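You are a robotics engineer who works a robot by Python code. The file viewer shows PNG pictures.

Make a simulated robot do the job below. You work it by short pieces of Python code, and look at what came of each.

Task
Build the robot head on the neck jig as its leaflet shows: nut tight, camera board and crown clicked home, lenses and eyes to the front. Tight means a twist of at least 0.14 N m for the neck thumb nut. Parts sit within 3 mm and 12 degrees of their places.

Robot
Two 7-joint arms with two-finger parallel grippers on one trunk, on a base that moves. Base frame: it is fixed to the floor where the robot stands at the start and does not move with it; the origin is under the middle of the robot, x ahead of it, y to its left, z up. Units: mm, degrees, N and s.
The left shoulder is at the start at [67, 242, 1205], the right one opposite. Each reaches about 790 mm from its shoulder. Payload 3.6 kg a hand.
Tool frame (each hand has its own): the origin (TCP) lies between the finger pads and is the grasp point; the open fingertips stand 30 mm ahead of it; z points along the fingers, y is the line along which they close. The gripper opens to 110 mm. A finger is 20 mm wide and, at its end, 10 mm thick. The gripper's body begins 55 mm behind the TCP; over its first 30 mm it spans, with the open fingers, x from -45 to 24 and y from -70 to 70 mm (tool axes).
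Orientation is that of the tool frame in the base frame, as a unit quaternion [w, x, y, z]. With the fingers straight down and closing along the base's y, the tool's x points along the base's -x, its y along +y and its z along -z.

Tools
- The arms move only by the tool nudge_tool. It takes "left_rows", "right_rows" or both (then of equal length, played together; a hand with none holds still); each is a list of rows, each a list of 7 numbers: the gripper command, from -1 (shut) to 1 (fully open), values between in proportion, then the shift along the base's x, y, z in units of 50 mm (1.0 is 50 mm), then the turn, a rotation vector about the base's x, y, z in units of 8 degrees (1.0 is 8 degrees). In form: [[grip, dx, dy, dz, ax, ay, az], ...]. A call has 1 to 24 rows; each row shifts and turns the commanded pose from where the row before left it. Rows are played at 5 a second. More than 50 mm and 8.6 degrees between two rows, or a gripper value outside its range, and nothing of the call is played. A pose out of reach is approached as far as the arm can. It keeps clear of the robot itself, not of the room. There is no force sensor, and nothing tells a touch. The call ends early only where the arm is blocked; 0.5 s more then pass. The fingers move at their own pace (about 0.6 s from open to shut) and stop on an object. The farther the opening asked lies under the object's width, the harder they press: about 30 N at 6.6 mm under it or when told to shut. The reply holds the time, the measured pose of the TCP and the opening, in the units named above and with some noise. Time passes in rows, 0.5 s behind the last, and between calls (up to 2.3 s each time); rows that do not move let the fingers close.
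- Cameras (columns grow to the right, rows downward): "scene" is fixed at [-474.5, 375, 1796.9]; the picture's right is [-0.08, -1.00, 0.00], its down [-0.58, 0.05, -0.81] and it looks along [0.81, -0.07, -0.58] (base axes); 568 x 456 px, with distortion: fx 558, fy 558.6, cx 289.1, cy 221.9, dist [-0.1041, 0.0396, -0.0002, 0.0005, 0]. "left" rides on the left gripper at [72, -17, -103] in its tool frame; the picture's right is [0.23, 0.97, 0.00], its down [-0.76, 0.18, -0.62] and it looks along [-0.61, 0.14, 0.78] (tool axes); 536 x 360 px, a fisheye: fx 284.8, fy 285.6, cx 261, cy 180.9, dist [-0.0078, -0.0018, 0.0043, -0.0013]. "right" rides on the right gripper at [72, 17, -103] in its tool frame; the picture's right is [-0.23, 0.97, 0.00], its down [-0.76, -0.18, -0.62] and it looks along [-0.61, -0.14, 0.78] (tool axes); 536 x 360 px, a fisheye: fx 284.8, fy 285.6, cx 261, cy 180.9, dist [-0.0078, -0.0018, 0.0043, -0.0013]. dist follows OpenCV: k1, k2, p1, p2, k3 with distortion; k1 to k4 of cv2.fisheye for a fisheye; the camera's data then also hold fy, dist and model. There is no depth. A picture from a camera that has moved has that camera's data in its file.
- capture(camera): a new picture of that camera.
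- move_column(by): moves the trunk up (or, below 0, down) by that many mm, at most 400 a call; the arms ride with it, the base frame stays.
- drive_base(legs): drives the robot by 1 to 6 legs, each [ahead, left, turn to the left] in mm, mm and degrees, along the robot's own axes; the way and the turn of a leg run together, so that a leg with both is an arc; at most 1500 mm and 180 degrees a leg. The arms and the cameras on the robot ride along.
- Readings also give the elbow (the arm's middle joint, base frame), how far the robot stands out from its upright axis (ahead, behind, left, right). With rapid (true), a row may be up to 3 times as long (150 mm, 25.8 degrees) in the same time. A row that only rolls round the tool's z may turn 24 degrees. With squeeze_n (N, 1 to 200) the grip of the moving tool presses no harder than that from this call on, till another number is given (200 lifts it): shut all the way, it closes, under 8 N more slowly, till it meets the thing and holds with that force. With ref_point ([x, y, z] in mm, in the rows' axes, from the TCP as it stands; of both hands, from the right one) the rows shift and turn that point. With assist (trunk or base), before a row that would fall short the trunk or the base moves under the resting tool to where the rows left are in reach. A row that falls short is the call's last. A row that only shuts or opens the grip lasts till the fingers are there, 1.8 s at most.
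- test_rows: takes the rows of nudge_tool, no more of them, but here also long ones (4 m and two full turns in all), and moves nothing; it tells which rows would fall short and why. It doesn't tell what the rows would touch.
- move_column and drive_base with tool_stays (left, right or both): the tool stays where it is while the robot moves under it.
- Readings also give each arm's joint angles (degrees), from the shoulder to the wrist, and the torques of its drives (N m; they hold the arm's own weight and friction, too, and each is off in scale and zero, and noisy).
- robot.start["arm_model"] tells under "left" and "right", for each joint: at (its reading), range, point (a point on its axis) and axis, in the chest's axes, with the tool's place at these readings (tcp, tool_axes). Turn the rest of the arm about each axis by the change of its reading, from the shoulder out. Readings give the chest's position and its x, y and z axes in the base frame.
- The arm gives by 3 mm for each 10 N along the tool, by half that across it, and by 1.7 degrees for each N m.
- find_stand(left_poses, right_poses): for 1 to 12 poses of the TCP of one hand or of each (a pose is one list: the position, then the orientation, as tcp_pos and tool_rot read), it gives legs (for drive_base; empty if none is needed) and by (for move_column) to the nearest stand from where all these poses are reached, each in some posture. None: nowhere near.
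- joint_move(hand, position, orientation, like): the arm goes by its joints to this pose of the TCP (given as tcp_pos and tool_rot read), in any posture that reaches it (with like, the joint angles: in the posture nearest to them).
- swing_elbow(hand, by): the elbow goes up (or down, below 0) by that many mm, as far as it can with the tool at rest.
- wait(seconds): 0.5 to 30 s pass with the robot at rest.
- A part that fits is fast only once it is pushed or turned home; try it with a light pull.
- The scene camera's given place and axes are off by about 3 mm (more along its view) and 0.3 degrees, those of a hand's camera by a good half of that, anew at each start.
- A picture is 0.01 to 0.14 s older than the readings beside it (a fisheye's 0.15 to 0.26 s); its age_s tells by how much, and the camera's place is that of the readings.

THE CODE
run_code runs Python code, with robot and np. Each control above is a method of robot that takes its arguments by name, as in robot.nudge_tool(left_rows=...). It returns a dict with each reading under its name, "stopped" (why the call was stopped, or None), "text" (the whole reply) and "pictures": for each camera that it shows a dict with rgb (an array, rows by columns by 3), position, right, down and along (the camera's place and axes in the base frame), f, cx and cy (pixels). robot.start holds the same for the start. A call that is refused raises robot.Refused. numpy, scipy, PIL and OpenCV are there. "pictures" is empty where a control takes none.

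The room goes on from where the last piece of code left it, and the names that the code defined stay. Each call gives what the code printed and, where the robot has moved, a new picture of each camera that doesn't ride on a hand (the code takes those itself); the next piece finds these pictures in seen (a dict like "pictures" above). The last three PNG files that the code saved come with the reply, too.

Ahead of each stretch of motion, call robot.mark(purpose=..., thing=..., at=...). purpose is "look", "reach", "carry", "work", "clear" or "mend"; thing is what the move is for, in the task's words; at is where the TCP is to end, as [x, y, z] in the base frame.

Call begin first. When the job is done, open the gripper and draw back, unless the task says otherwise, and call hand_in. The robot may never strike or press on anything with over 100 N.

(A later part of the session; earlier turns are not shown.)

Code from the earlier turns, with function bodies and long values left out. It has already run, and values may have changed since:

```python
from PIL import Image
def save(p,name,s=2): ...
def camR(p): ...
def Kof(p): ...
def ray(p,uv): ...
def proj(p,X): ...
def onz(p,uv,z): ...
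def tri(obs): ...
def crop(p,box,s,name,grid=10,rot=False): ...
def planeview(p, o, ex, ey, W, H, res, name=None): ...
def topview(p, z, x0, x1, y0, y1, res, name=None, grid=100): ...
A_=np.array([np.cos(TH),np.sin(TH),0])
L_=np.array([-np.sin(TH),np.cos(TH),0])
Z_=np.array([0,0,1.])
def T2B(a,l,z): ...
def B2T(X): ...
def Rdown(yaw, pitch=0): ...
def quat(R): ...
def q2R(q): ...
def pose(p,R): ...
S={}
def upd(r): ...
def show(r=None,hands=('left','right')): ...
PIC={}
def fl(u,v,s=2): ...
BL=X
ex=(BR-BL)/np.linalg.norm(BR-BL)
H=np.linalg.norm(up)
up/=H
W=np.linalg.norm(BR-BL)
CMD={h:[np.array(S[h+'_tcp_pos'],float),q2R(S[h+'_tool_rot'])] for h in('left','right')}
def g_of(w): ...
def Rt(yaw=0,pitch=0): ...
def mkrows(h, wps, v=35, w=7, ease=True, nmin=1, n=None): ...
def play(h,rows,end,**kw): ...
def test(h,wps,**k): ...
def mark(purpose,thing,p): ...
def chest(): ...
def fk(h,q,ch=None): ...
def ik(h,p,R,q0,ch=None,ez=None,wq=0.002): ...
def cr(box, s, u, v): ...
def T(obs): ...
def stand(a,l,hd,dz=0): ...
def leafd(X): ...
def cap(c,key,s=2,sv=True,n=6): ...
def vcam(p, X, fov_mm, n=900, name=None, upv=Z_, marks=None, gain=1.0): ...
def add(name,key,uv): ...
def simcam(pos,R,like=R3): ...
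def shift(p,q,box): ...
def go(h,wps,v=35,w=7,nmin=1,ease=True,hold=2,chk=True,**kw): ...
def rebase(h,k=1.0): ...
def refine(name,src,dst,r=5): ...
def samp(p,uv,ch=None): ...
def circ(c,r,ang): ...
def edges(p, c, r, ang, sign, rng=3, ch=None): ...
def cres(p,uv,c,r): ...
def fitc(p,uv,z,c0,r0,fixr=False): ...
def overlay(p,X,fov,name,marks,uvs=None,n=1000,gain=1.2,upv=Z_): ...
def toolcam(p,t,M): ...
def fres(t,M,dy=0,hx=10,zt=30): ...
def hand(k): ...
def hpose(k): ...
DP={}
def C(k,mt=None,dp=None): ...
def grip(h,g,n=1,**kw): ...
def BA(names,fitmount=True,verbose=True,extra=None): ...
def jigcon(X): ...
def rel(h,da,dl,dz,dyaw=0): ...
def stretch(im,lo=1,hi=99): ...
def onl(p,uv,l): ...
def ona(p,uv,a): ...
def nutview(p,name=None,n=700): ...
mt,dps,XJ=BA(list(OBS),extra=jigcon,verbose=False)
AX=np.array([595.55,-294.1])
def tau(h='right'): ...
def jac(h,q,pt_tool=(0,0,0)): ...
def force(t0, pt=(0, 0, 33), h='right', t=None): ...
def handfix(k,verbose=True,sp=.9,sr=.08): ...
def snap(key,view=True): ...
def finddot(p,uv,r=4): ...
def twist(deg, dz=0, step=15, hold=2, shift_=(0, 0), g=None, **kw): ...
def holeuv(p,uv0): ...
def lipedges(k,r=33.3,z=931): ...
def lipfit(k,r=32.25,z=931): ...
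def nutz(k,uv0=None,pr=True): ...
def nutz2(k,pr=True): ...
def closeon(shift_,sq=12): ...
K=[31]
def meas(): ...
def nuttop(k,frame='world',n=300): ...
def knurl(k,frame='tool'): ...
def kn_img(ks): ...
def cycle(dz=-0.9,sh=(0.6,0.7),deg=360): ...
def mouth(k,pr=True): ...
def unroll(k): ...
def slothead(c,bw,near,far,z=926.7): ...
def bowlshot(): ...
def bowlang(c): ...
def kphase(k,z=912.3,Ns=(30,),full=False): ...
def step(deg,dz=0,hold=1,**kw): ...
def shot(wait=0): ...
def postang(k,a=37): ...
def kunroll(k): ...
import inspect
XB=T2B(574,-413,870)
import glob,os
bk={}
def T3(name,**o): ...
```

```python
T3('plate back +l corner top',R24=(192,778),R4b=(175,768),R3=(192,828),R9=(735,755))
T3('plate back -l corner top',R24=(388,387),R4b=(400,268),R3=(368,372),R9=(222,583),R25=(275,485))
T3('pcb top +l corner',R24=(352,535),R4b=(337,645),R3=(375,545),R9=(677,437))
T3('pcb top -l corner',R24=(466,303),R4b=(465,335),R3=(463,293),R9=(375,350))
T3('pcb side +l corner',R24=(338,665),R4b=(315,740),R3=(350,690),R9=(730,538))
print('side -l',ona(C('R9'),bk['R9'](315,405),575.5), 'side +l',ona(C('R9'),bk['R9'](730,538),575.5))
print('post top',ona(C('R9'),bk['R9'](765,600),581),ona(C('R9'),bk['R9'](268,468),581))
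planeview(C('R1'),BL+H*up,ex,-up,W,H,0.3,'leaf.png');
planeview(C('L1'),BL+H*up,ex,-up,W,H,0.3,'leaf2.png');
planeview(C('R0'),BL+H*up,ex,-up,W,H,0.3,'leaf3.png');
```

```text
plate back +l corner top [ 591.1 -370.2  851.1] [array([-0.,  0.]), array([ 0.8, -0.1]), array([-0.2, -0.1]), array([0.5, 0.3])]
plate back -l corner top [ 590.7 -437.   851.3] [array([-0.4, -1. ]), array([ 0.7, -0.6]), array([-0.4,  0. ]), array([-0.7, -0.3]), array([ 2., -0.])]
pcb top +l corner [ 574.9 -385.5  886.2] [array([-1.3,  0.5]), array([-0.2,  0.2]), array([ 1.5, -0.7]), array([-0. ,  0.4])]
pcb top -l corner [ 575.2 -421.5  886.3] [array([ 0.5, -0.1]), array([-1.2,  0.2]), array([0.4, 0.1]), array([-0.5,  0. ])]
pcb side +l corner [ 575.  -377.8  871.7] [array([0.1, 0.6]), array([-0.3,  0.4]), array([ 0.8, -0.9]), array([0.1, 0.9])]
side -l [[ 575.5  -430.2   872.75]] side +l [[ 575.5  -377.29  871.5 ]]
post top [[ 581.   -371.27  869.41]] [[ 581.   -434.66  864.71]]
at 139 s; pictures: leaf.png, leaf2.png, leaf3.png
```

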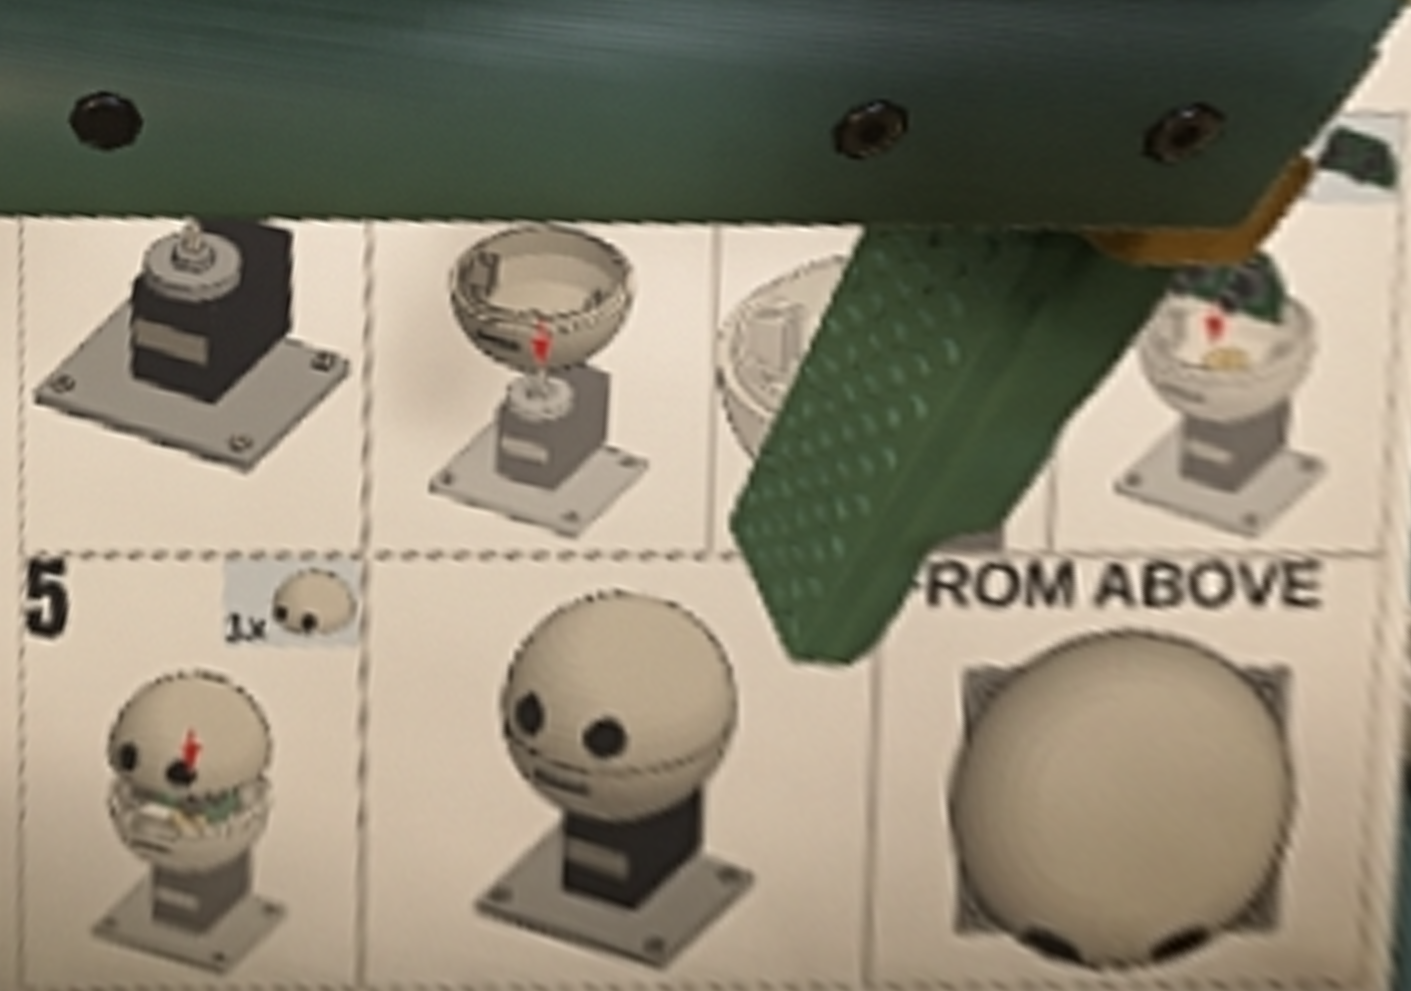

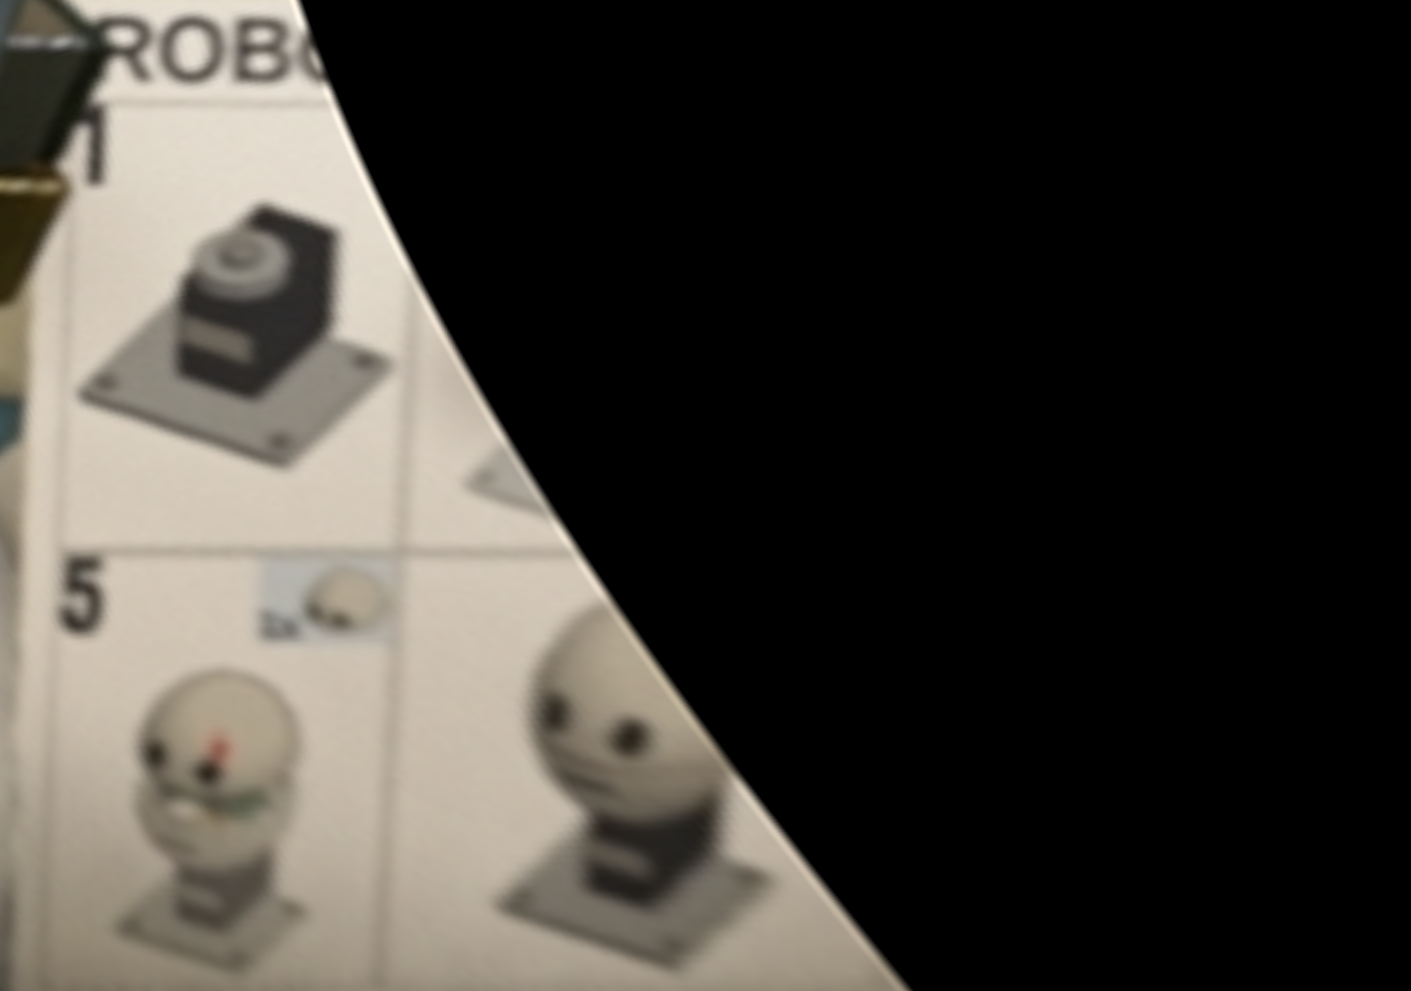

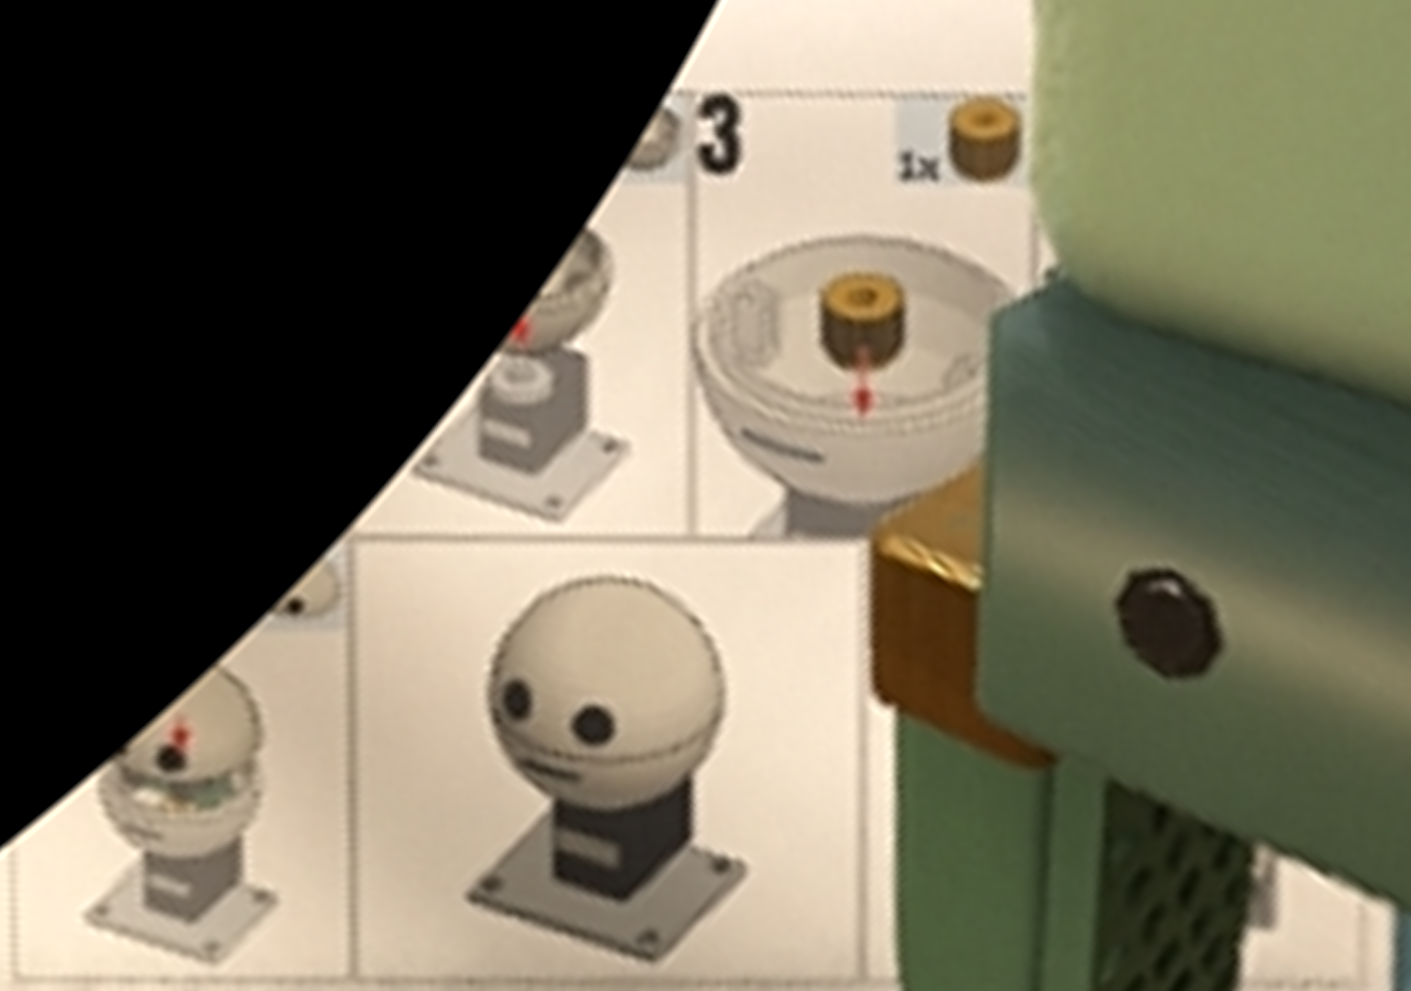

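```python
mark('clear','neck thumb nut',T2B(594,-303,978))
print(ik('right',T2B(575,-404,911),Rt(90),S['right_joint angles']))
g=g_of(23)
grip('right',g,1)
p0,R0=CMD['right']
r=go('right',[(p0+T2B(0,0,35),R0,g),(T2B(594,-303,978),Rt(90),g)],v=25,w=8,hold=3)
K[0]+=1; k='R%d'%K[0]; c=snap(k); print(k,'true tcp',B2T(c['tcp']),DP.get(k))
vcam(c,T2B(*AX,920),100,1000,'a.png',gain=1.3);
im=Image.fromarray(PIC[k]['rgb'][::-1,::-1]); im.resize((1072,720),Image.LANCZOS).save('b.png')
```

```text
(array([ 101.42,  128.39, -110.33,  119.95, -127.78,   90.68,   78.5 ]), np.float64(6.407312018332188e-05), array([ 299.28, -450.05, 1175.86]))
right T [ 595.4 -293.2  934.3] rot [ 0.2 -0.2 52.1] w 22.2 elbowT [ 355. -455. 1150.] q [112.4, 119.3, -115.6, 134.2, -136.3, 103.5, 134.6] tau [-0.64, -2.66, 4.99, 1.71, 0.48, 0.53, -0.02]
t 139.7 base [133.9, 167.0, 57.8] chestT [ 251.   74. 1199.]
right T [ 591.9 -304.5  976.8] rot [ 0.1  0.3 89.9] w 22.4 elbowT [ 352. -454. 1215.] q [90.0, 119.5, -92.0, 135.0, -123.2, 97.5, 10.3] tau [-0.01, 1.51, 6.2, 0.6, -0.01, -0.05, -0.02]
t 144.2 base [133.9, 167.0, 57.9] chestT [ 251.   73. 1200.]
 err T [-2.07 -1.48 -1.2 ] 22 rows
R71 dp [ 0.41 -0.33 -0.16] [ 0.   -0.01  0.01] tcp [ 593.21 -305.43  976.63]
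R71 true tcp [ 593.21 -305.43  976.63] [ 0.52 -0.02 -0.16  0.   -0.01  0.01]
at 144 s; pictures: scene, a.png, b.png
```

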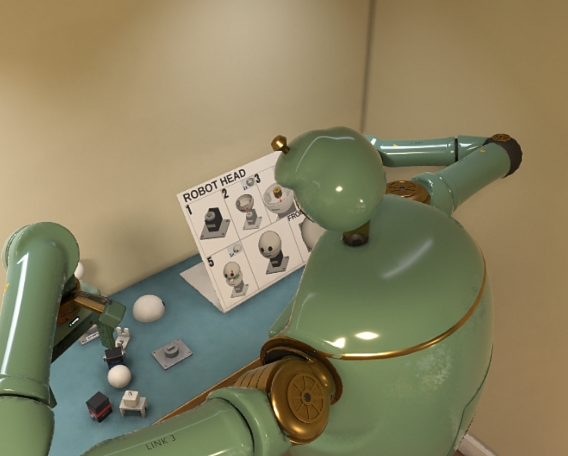

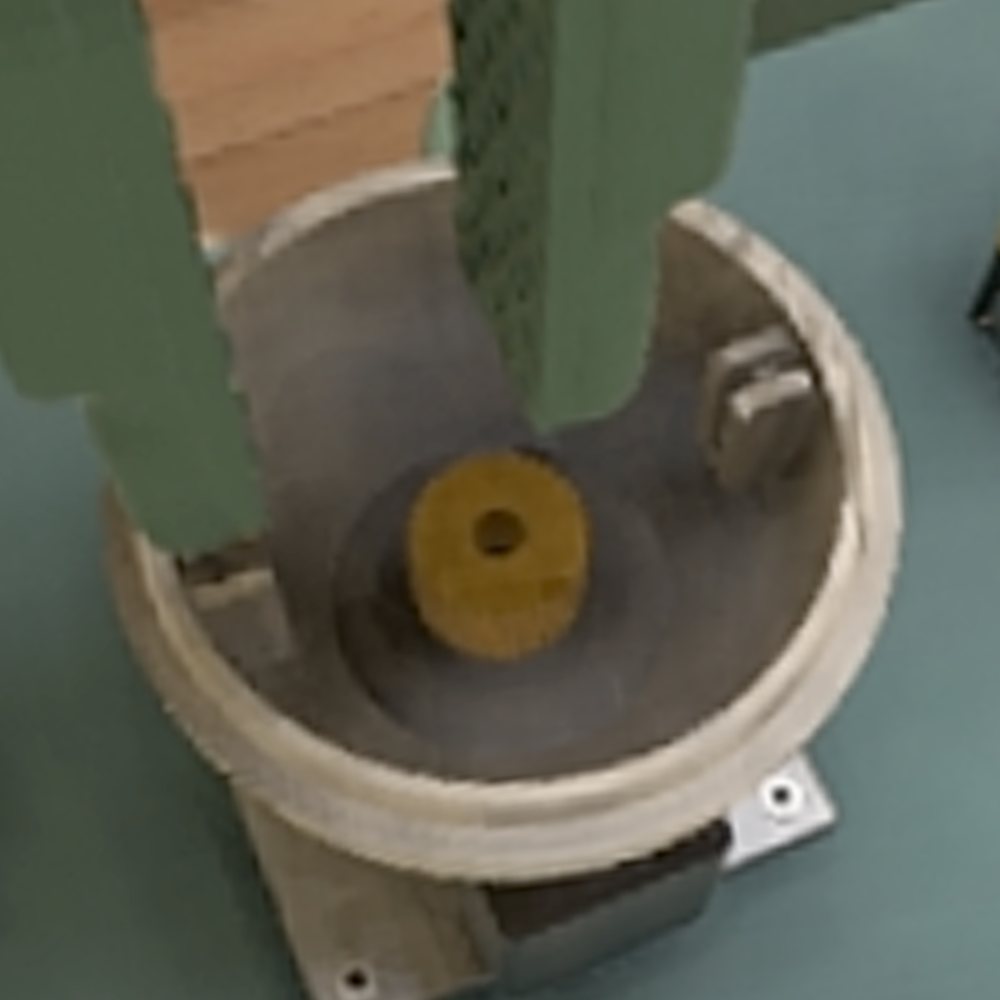

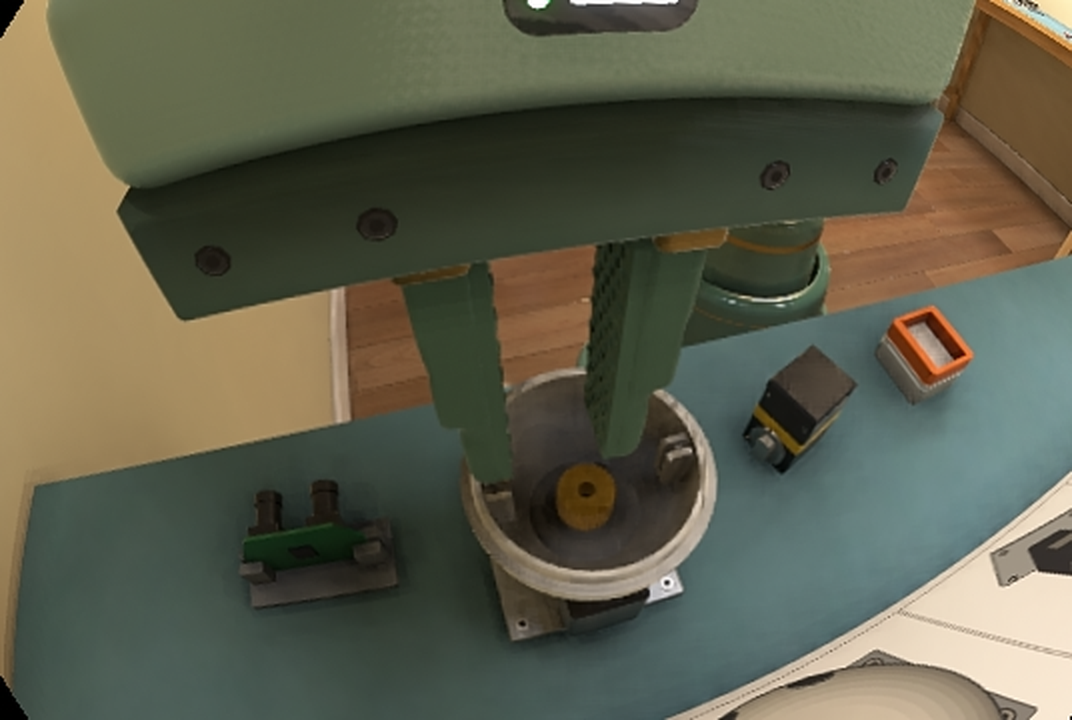

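```python
R0=np.array([[-1.,0,0],[0,1,0],[0,0,-1]])
show(None,('right',))
print(XJ)
c=C('R71')
planeview(c,T2B(AX[0]+20,AX[1]+40,926.7),-L_,-A_,80,40,0.06,'a.png');
vcam(c,XB+T2B(0,9,0),100,900,'b.png',gain=1.5);
```

```text
right T [ 591.9 -304.5  976.8] rot [  0.4   0.2 177.7] w 22.4 elbowT [ 352. -454. 1215.] q [90.0, 119.5, -92.0, 135.0, -123.2, 97.5, 10.3] tau [-0.01, 1.51, 6.2, 0.6, -0.01, -0.05, -0.02]
t 144.2 base [133.9, 167.0, 57.9] chestT [ 251.   73. 1200.]
{'sBL': array([ 619.3 , -264.21,  853.23]), 'sBR': array([ 619.41, -323.96,  853.25]), 'sFR': array([ 571.57, -324.07,  853.27]), 'sFL': array([ 571.45, -264.25,  853.27]), 'cBL': array([ 624.76, -258.42,  852.17]), 'cBR': array([ 624.9 , -329.72,  852.13]), 'cFR': array([ 565.98, -329.74,  852.21]), 'cFL': array([ 565.47, -258.73,  852.11]), 'vBL': array([ 628.59, -280.86,  887.48]), 'vBR': array([ 628.84, -307.43,  887.74]), 'horn': array([ 595.62, -294.24,  892.62]), 'stud': array([ 595.57, -294.12,  906.31]), 'lfBR': array([ 673.49, -333.38,  853.27])}
at 144 s; pictures: a.png, b.png
```

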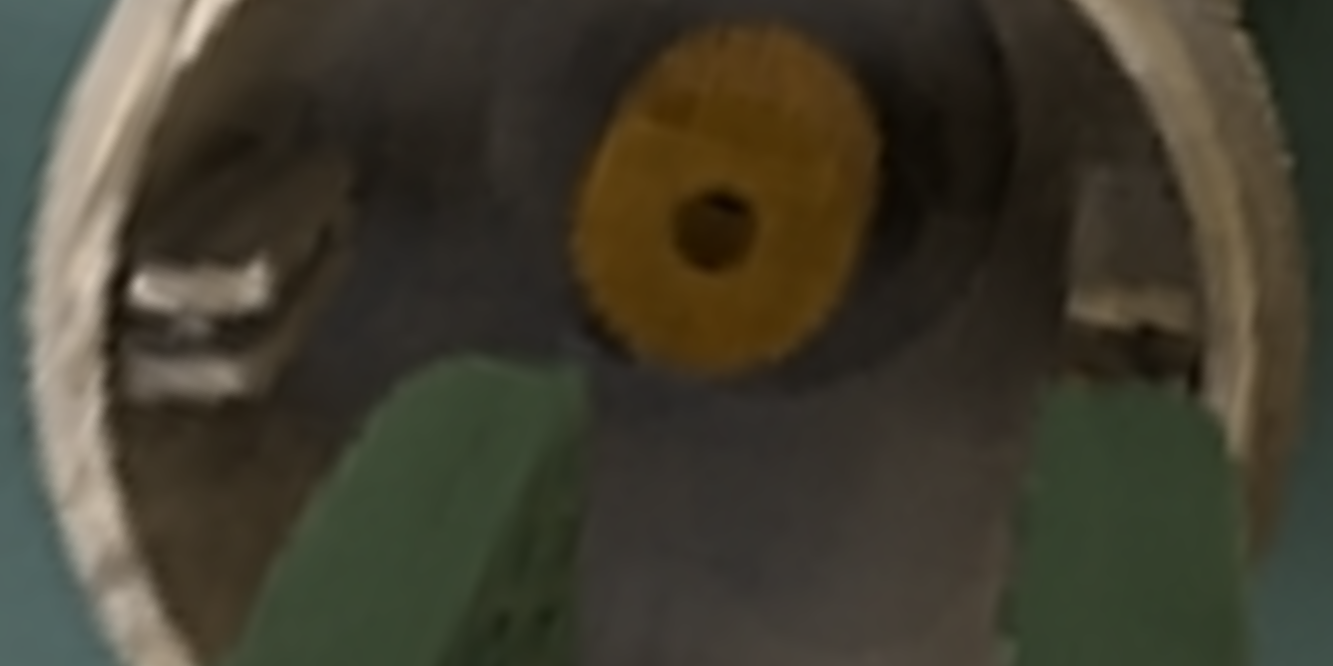

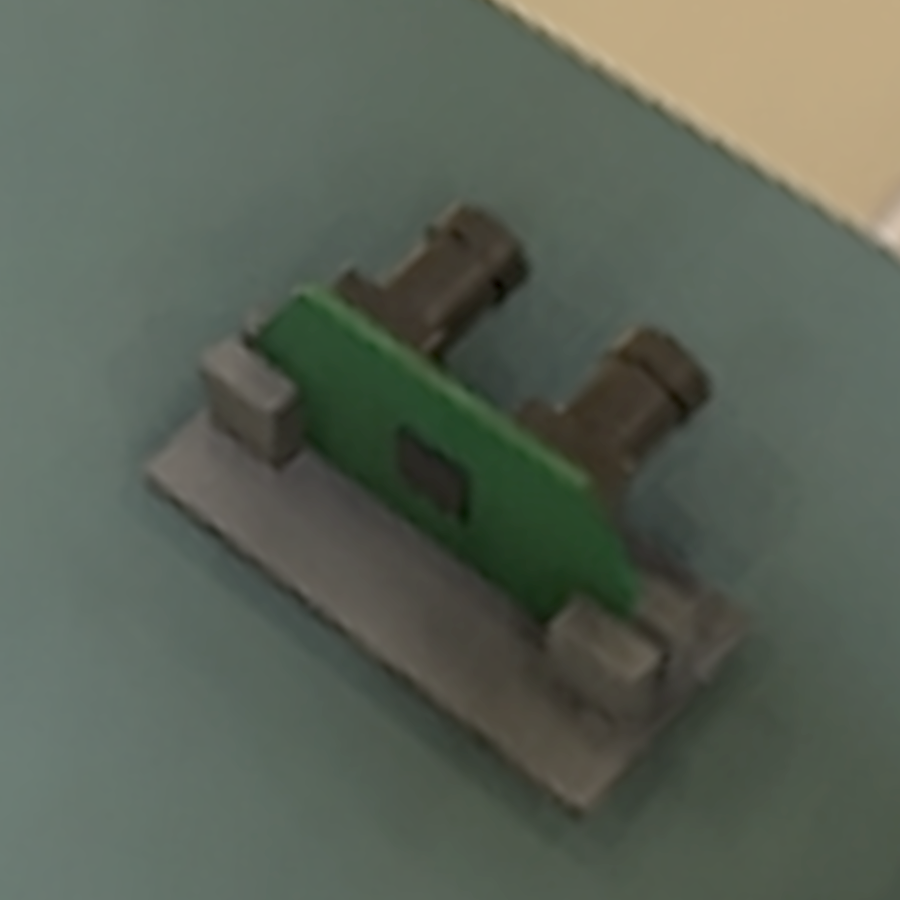

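```python
print(ik('right',T2B(575,-404,911),Rt(270),S['right_joint angles'][:6]+[-80]))
mark('reach','camera board',T2B(575.1,-403.7,911))
g=g_of(14)
r=go('right',[(T2B(581,-372,974),Rt(235),g),(T2B(576,-402,948),Rt(270),g),(T2B(576,-402,923),Rt(270),g)],v=25,w=8,hold=3)
if r:
    K[0]+=1; k='R%d'%K[0]; c=snap(k); print(k,'true tcp',B2T(c['tcp']),DP.get(k))
    vcam(c,T2B(575,-403.7,878),80,1000,'a.png',gain=1.4);
    im=Image.fromarray(PIC[k]['rgb'][::-1,::-1]); im.resize((1072,720),Image.LANCZOS).save('b.png')
```

```text
(array([  90.83,  126.19, -106.45,  119.96, -121.05,   81.53,  -96.67]), np.float64(3.3205541048376245e-05), array([ 310.66, -452.88, 1208.52]))
right T [ 572.8 -402.8  920.3] rot [  0.2  -0.2 -90.1] w 14.7 elbowT [ 322. -450. 1253.] q [77.8, 125.5, -100.0, 120.8, -113.7, 72.4, -92.8] tau [-1.49, 5.42, 6.64, 0.52, 0.03, 0.04, -0.02]
t 147.7 base [133.9, 167.0, 57.9] chestT [ 251.   74. 1203.]
 err T [-3.18 -0.77 -2.7 ] 17 rows
R72 true tcp [ 573.36 -403.06  920.49] None
at 148 s; pictures: scene, a.png, b.png
```

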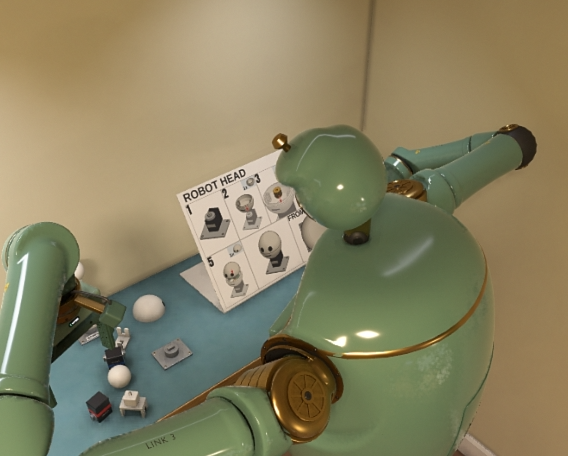

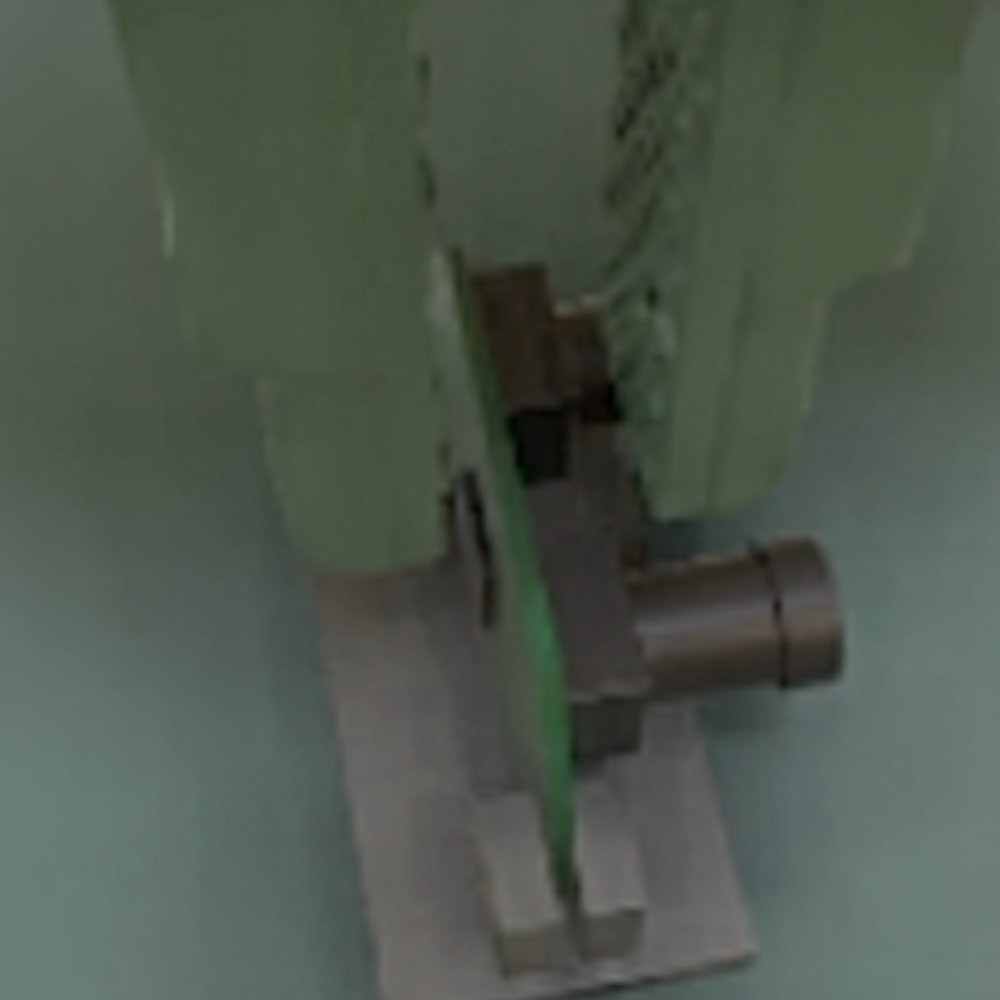

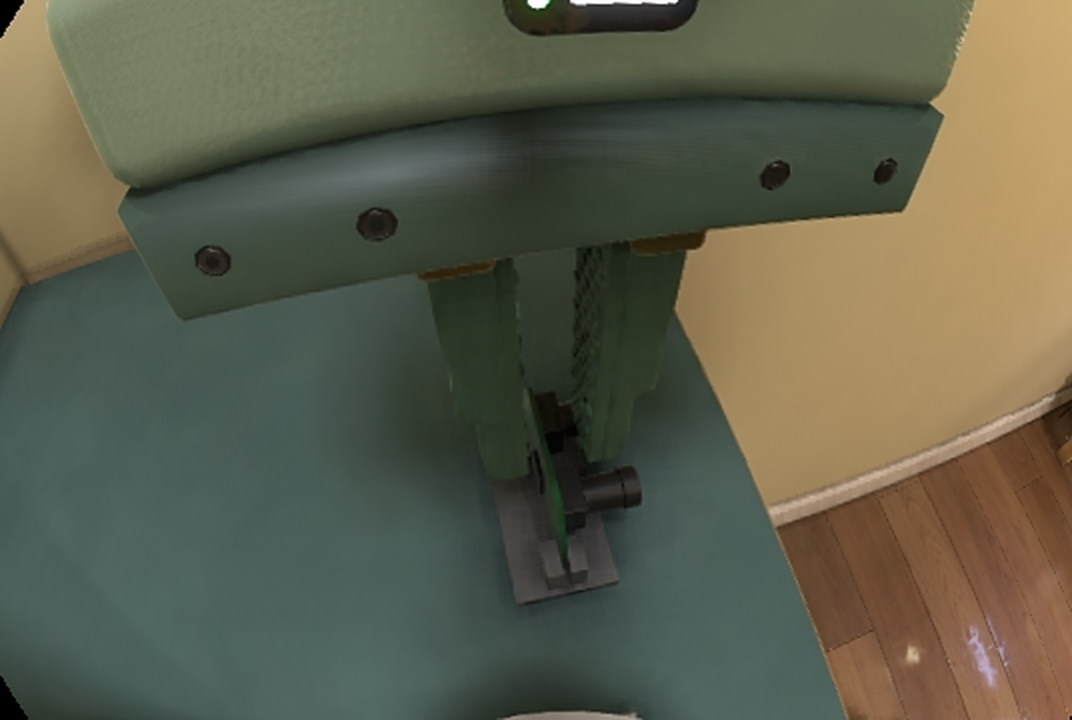

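```python
def seg(P,Q,st=1.0):
    P=np.array(P,float);Q=np.array(Q,float); n=max(2,int(np.linalg.norm(Q-P)/st)+1); return P+np.linspace(0,1,n)[:,None]*(Q-P)
def poly(ps,closed=True):
    ps=list(ps); return np.vstack([seg(ps[i],ps[(i+1)%len(ps)]) for i in range(len(ps)-(0 if closed else 1))])
BM=dict(hw=26.4,ht=35.0,tw=18.0,sh=20.6,lz=21.6,ll=13.2,bh=6.8,bf=7.6,lt=23.4)
def boardpts(m=BM):
    # board frame: origin bottom centre of the PCB, x to the back, y left, z up
    out=[]
    for x in (-.8,.8): out.append(poly([(x,-m['hw'],0),(x,m['hw'],0),(x,m['hw'],m['sh']),(x,m['tw'],m['ht']),(x,-m['tw'],m['ht']),(x,-m['hw'],m['sh'])]))
    for s in (-1,1):
        y=s*m['ll']; b=m['bh']; z=m['lz']
        out.append(poly([(-.8,y-b,z+b),(-m['bf'],y-b,z+b),(-m['bf'],y+b,z+b),(-.8,y+b,z+b)],False))
        t=np.radians(np.arange(0,360,10)); out.append(np.c_[-m['lt']+0*t,y+6*np.cos(t),z+6*np.sin(t)])
    return np.vstack(out)
def tb(P): P=np.atleast_2d(P); return P[:,:1]*A_+P[:,1:2]*L_+P[:,2:3]*Z_+T2B(0,0,0)
B0=np.array([575.1,-403.7,851.3])
plate=poly([(560,-370.3,851.3),(591,-370.3,851.3),(591,-437,851.3),(560,-437,851.3)])
mkB=[tb(boardpts()+B0),tb(plate)]
bk72,fw72=overlay(C('R72'),T2B(575,-403.7,872),80,'a.png',mkB,gain=1.4)
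bk71,fw71=overlay(C('R71'),T2B(575,-403.7,872),90,'b.png',mkB,gain=1.4)
overlay(C('R24'),T2B(575,-403.7,872),90,'c.png',mkB,gain=1.4);
```

```text
at 148 s; pictures: a.png, b.png, c.png
```

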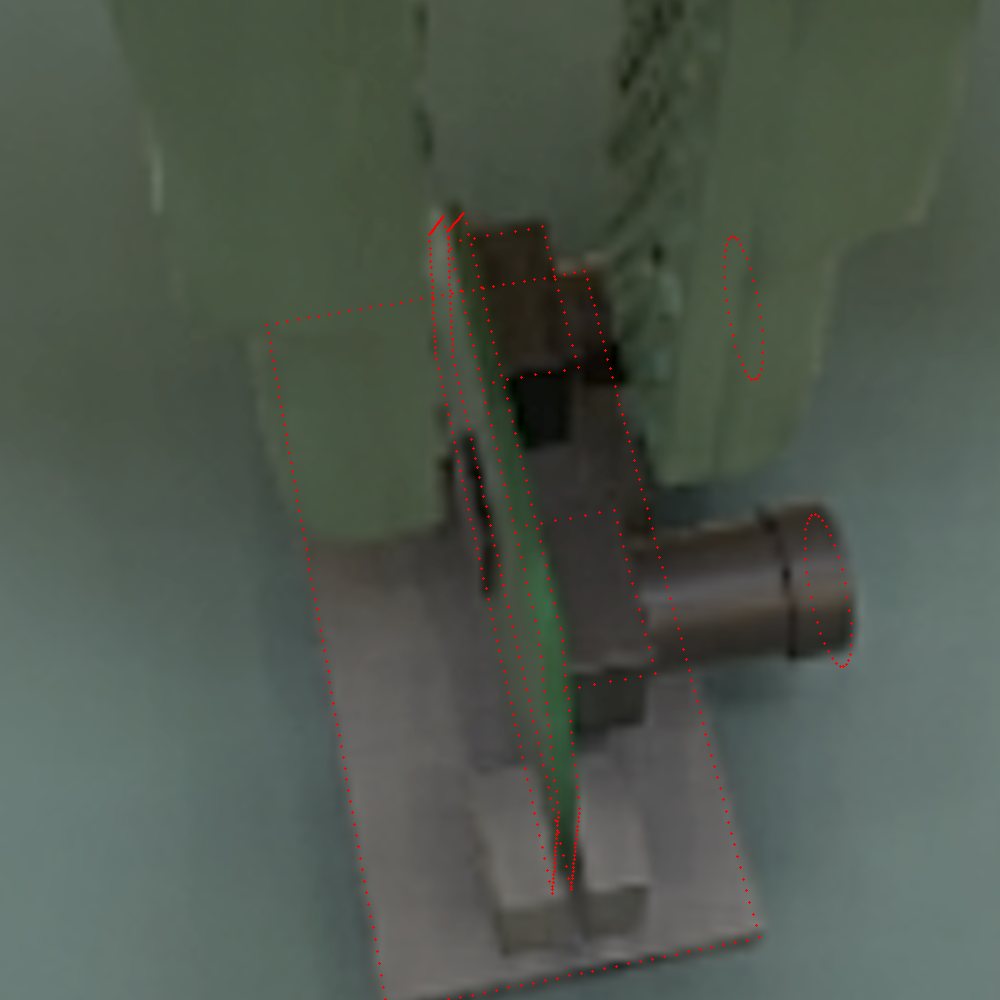

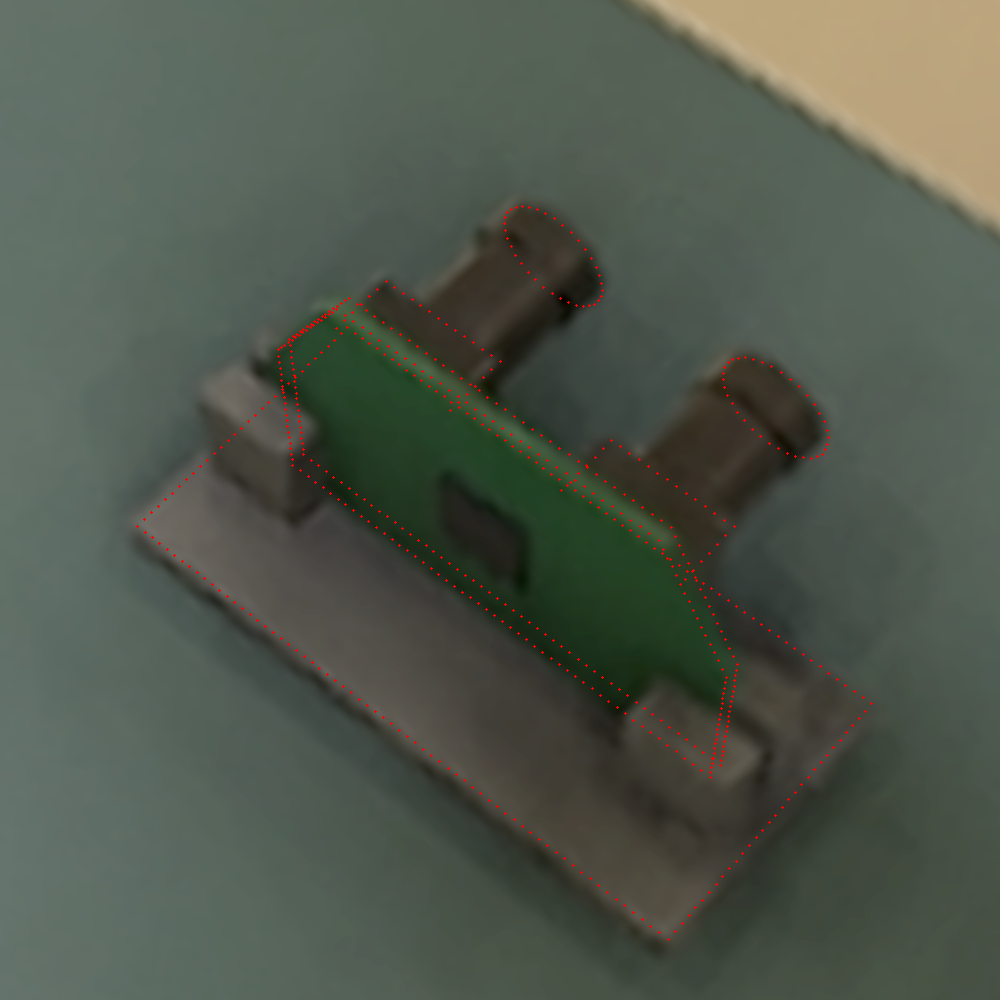

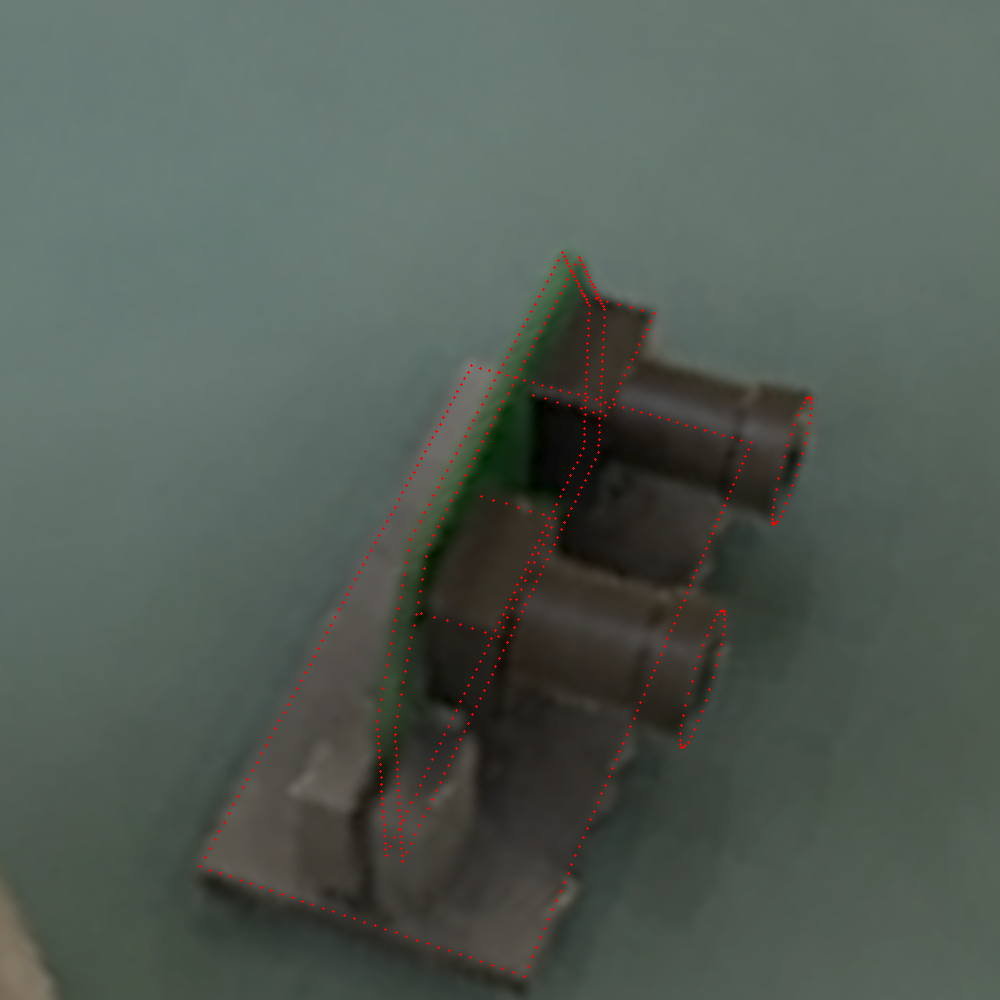

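```python
B0=np.array([575.1,-404.1,851.3]); BM['hw']=26.7; mkB=[tb(boardpts()+B0),tb(plate)]
g=g_of(10)
p1,R1_=rel('right',1.7,-0.8,-2); p2,R2_=rel('right',1.7,-0.8,-9.3)
r=go('right',[(p1,R1_,g),(p2,R2_,g)],v=4,hold=3)
K[0]+=1; k='R%d'%K[0]; c=snap(k); print(k,'true tcp',B2T(c['tcp']),DP.get(k))
overlay(C(k),T2B(575,-403.7,872),70,'a.png',mkB,gain=1.5);
```

```text
right T [ 575.6 -405.1  913.5] rot [  0.2  -0.2 -90.1] w 10.8 elbowT [ 328. -452. 1246.] q [77.9, 124.4, -101.3, 119.6, -113.7, 70.9, -92.4] tau [-1.7, 4.57, 6.34, 0.47, 0.11, -0.06, -0.04]
t 149.2 base [133.9, 167.0, 57.8] chestT [ 251.   74. 1203.]
 err T [-2.14 -2.32 -0.2 ] 7 rows
R73 true tcp [ 575.7  -404.93  913.1 ] None
at 149 s; pictures: scene, a.png
```

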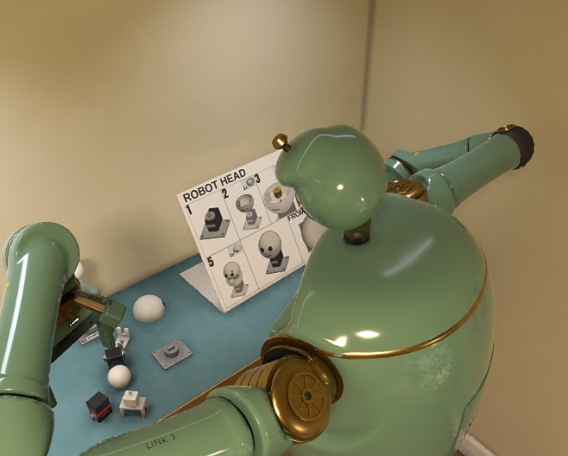

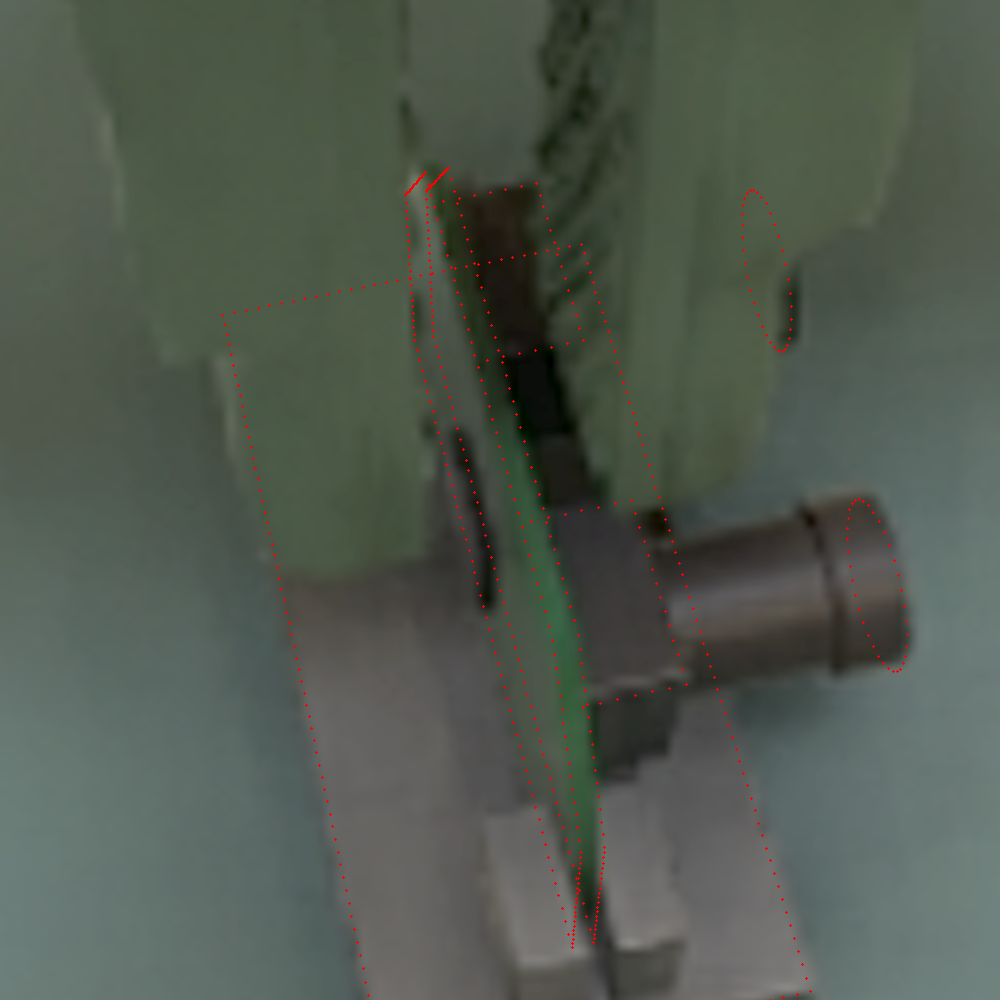

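```python
T0=tau()
r=go('right',[rel('right',-0.4,0.7,-2.5)],v=4,hold=1)
print(force(T0))
grip('right',-1,1,squeeze_n=200)
upd(robot.wait(seconds=0.5)); show(None,('right',))
K[0]+=1; k='R%d'%K[0]; c=snap(k); print(k,'true tcp',B2T(c['tcp']),DP.get(k)); print(force(T0))
overlay(C(k),T2B(575,-403.7,872),70,'a.png',mkB,gain=1.5);
```

```text
right T [ 575.4 -405.   913.4] rot [  0.1  -0.2 -90.1] w 10.8 elbowT [ 330. -452. 1248.] q [77.9, 124.3, -101.4, 119.5, -113.7, 70.8, -92.3] tau [-2.33, 3.51, 5.39, 0.41, 0.17, -0.03, -0.04]
t 149.7 base [133.9, 167.0, 57.8] chestT [ 250.   73. 1203.]
 err T [-1.9  -2.91  2.2 ] 2 rows
(array([ 0.05, -0.3 ,  4.25]), array([0.3 , 0.31, 1.14]), array([ 0.22,  0.51, -0.16,  0.17,  0.  , -0.01, -0.  ]))
right T [ 575.3 -405.2  913.5] rot [  0.1  -0.  -90.1] w 0.5 elbowT [ 330. -452. 1248.] q [77.8, 124.3, -101.3, 119.5, -113.5, 71.0, -92.5] tau [-1.11, 4.0, 5.01, 0.28, 0.14, -0.27, -0.05]
t 150.3 base [133.9, 166.9, 57.8] chestT [ 251.   73. 1203.]
right T [ 575.3 -405.1  913.5] rot [  0.1  -0.  -90.1] w 0.5 elbowT [ 330. -452. 1248.] q [77.9, 124.3, -101.4, 119.4, -113.5, 70.9, -92.5] tau [-1.55, 3.53, 5.08, 0.8, 0.11, -0.24, -0.02]
t 150.8 base [133.9, 167.0, 57.9] chestT [ 250.   73. 1203.]
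R74 true tcp [ 575.5  -404.93  913.05] None
(array([-1.04, -0.45,  5.94]), array([0.3 , 0.31, 1.14]), array([-0.39,  0.04,  0.11, -0.24,  0.02, -0.01, -0.02]))
at 151 s; pictures: scene, a.png
```

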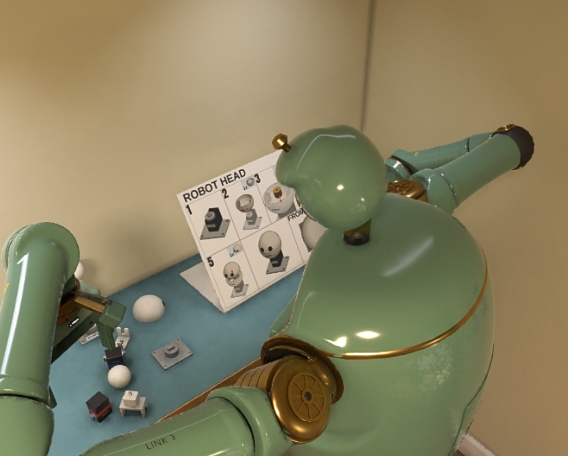

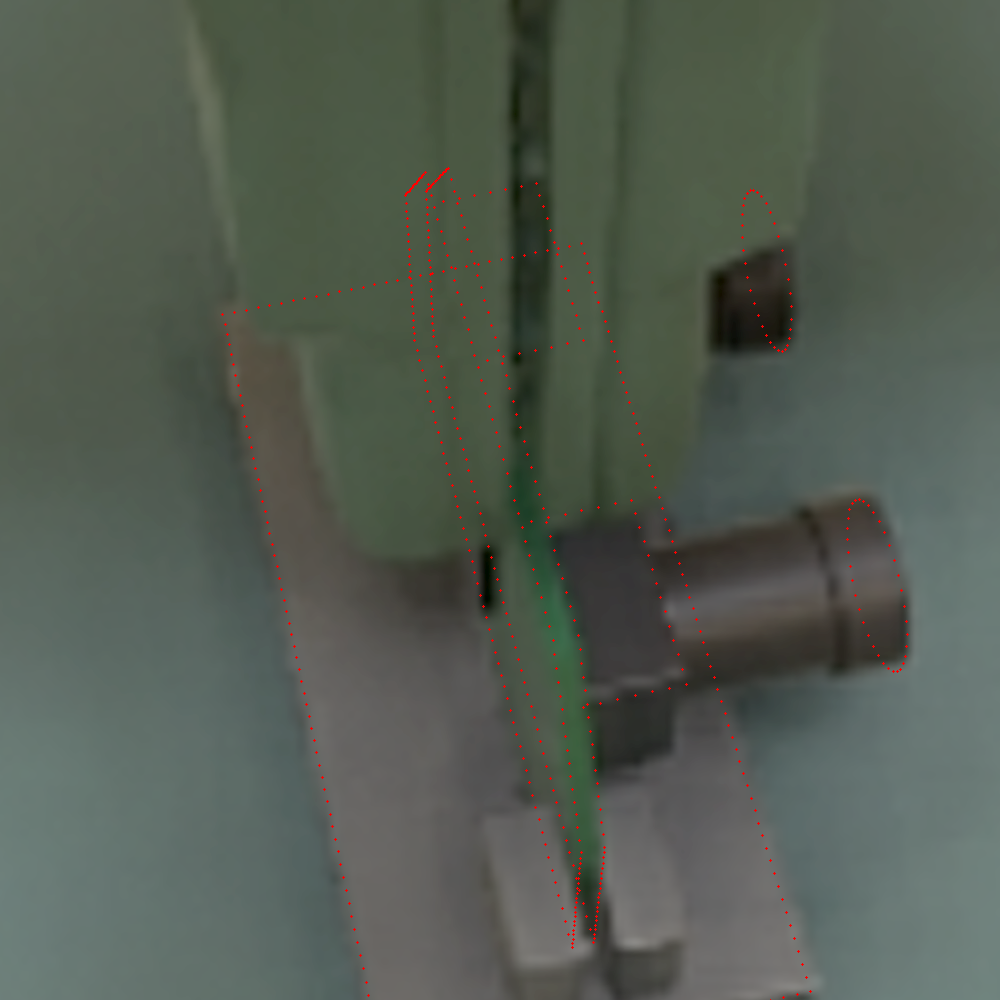

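```python
mark('carry','camera board',T2B(595.4,-294.9,976.5))
r=go('right',[rel('right',-0.4,-0.5,18),rel('right',-0.4,-0.5,45)],v=14,hold=3)
K[0]+=1; k='R%d'%K[0]; c=snap(k); print(k,'true tcp',B2T(c['tcp']),DP.get(k))
c74=C('R74'); BT=(tb(boardpts()+B0)-c74['tcp'])@c74['R']   # board in the tool frame
def inhand(c,P=None): return c['tcp']+(BT if P is None else P)@c['R'].T
overlay(c,inhand(c).mean(0),70,'a.png',[inhand(c)],gain=1.5);
overlay(c,T2B(575,-403.7,872),130,'b.png',[tb(plate)],gain=1.5);
```

```text
right T [ 574.6 -405.1  955. ] rot [ -0.   -0.1 -90.1] w 0.5 elbowT [ 310. -447. 1260.] q [77.0, 128.3, -93.2, 121.9, -111.7, 78.7, -97.0] tau [-1.89, 5.08, 6.83, 0.03, 0.02, 0.0, -0.07]
t 152.5 base [133.9, 167.0, 57.9] chestT [ 250.   73. 1203.]
 err T [-2.33 -2.54 -1.2 ] 8 rows
R75 true tcp [ 574.82 -405.51  955.05] None
at 153 s; pictures: scene, a.png, b.png
```

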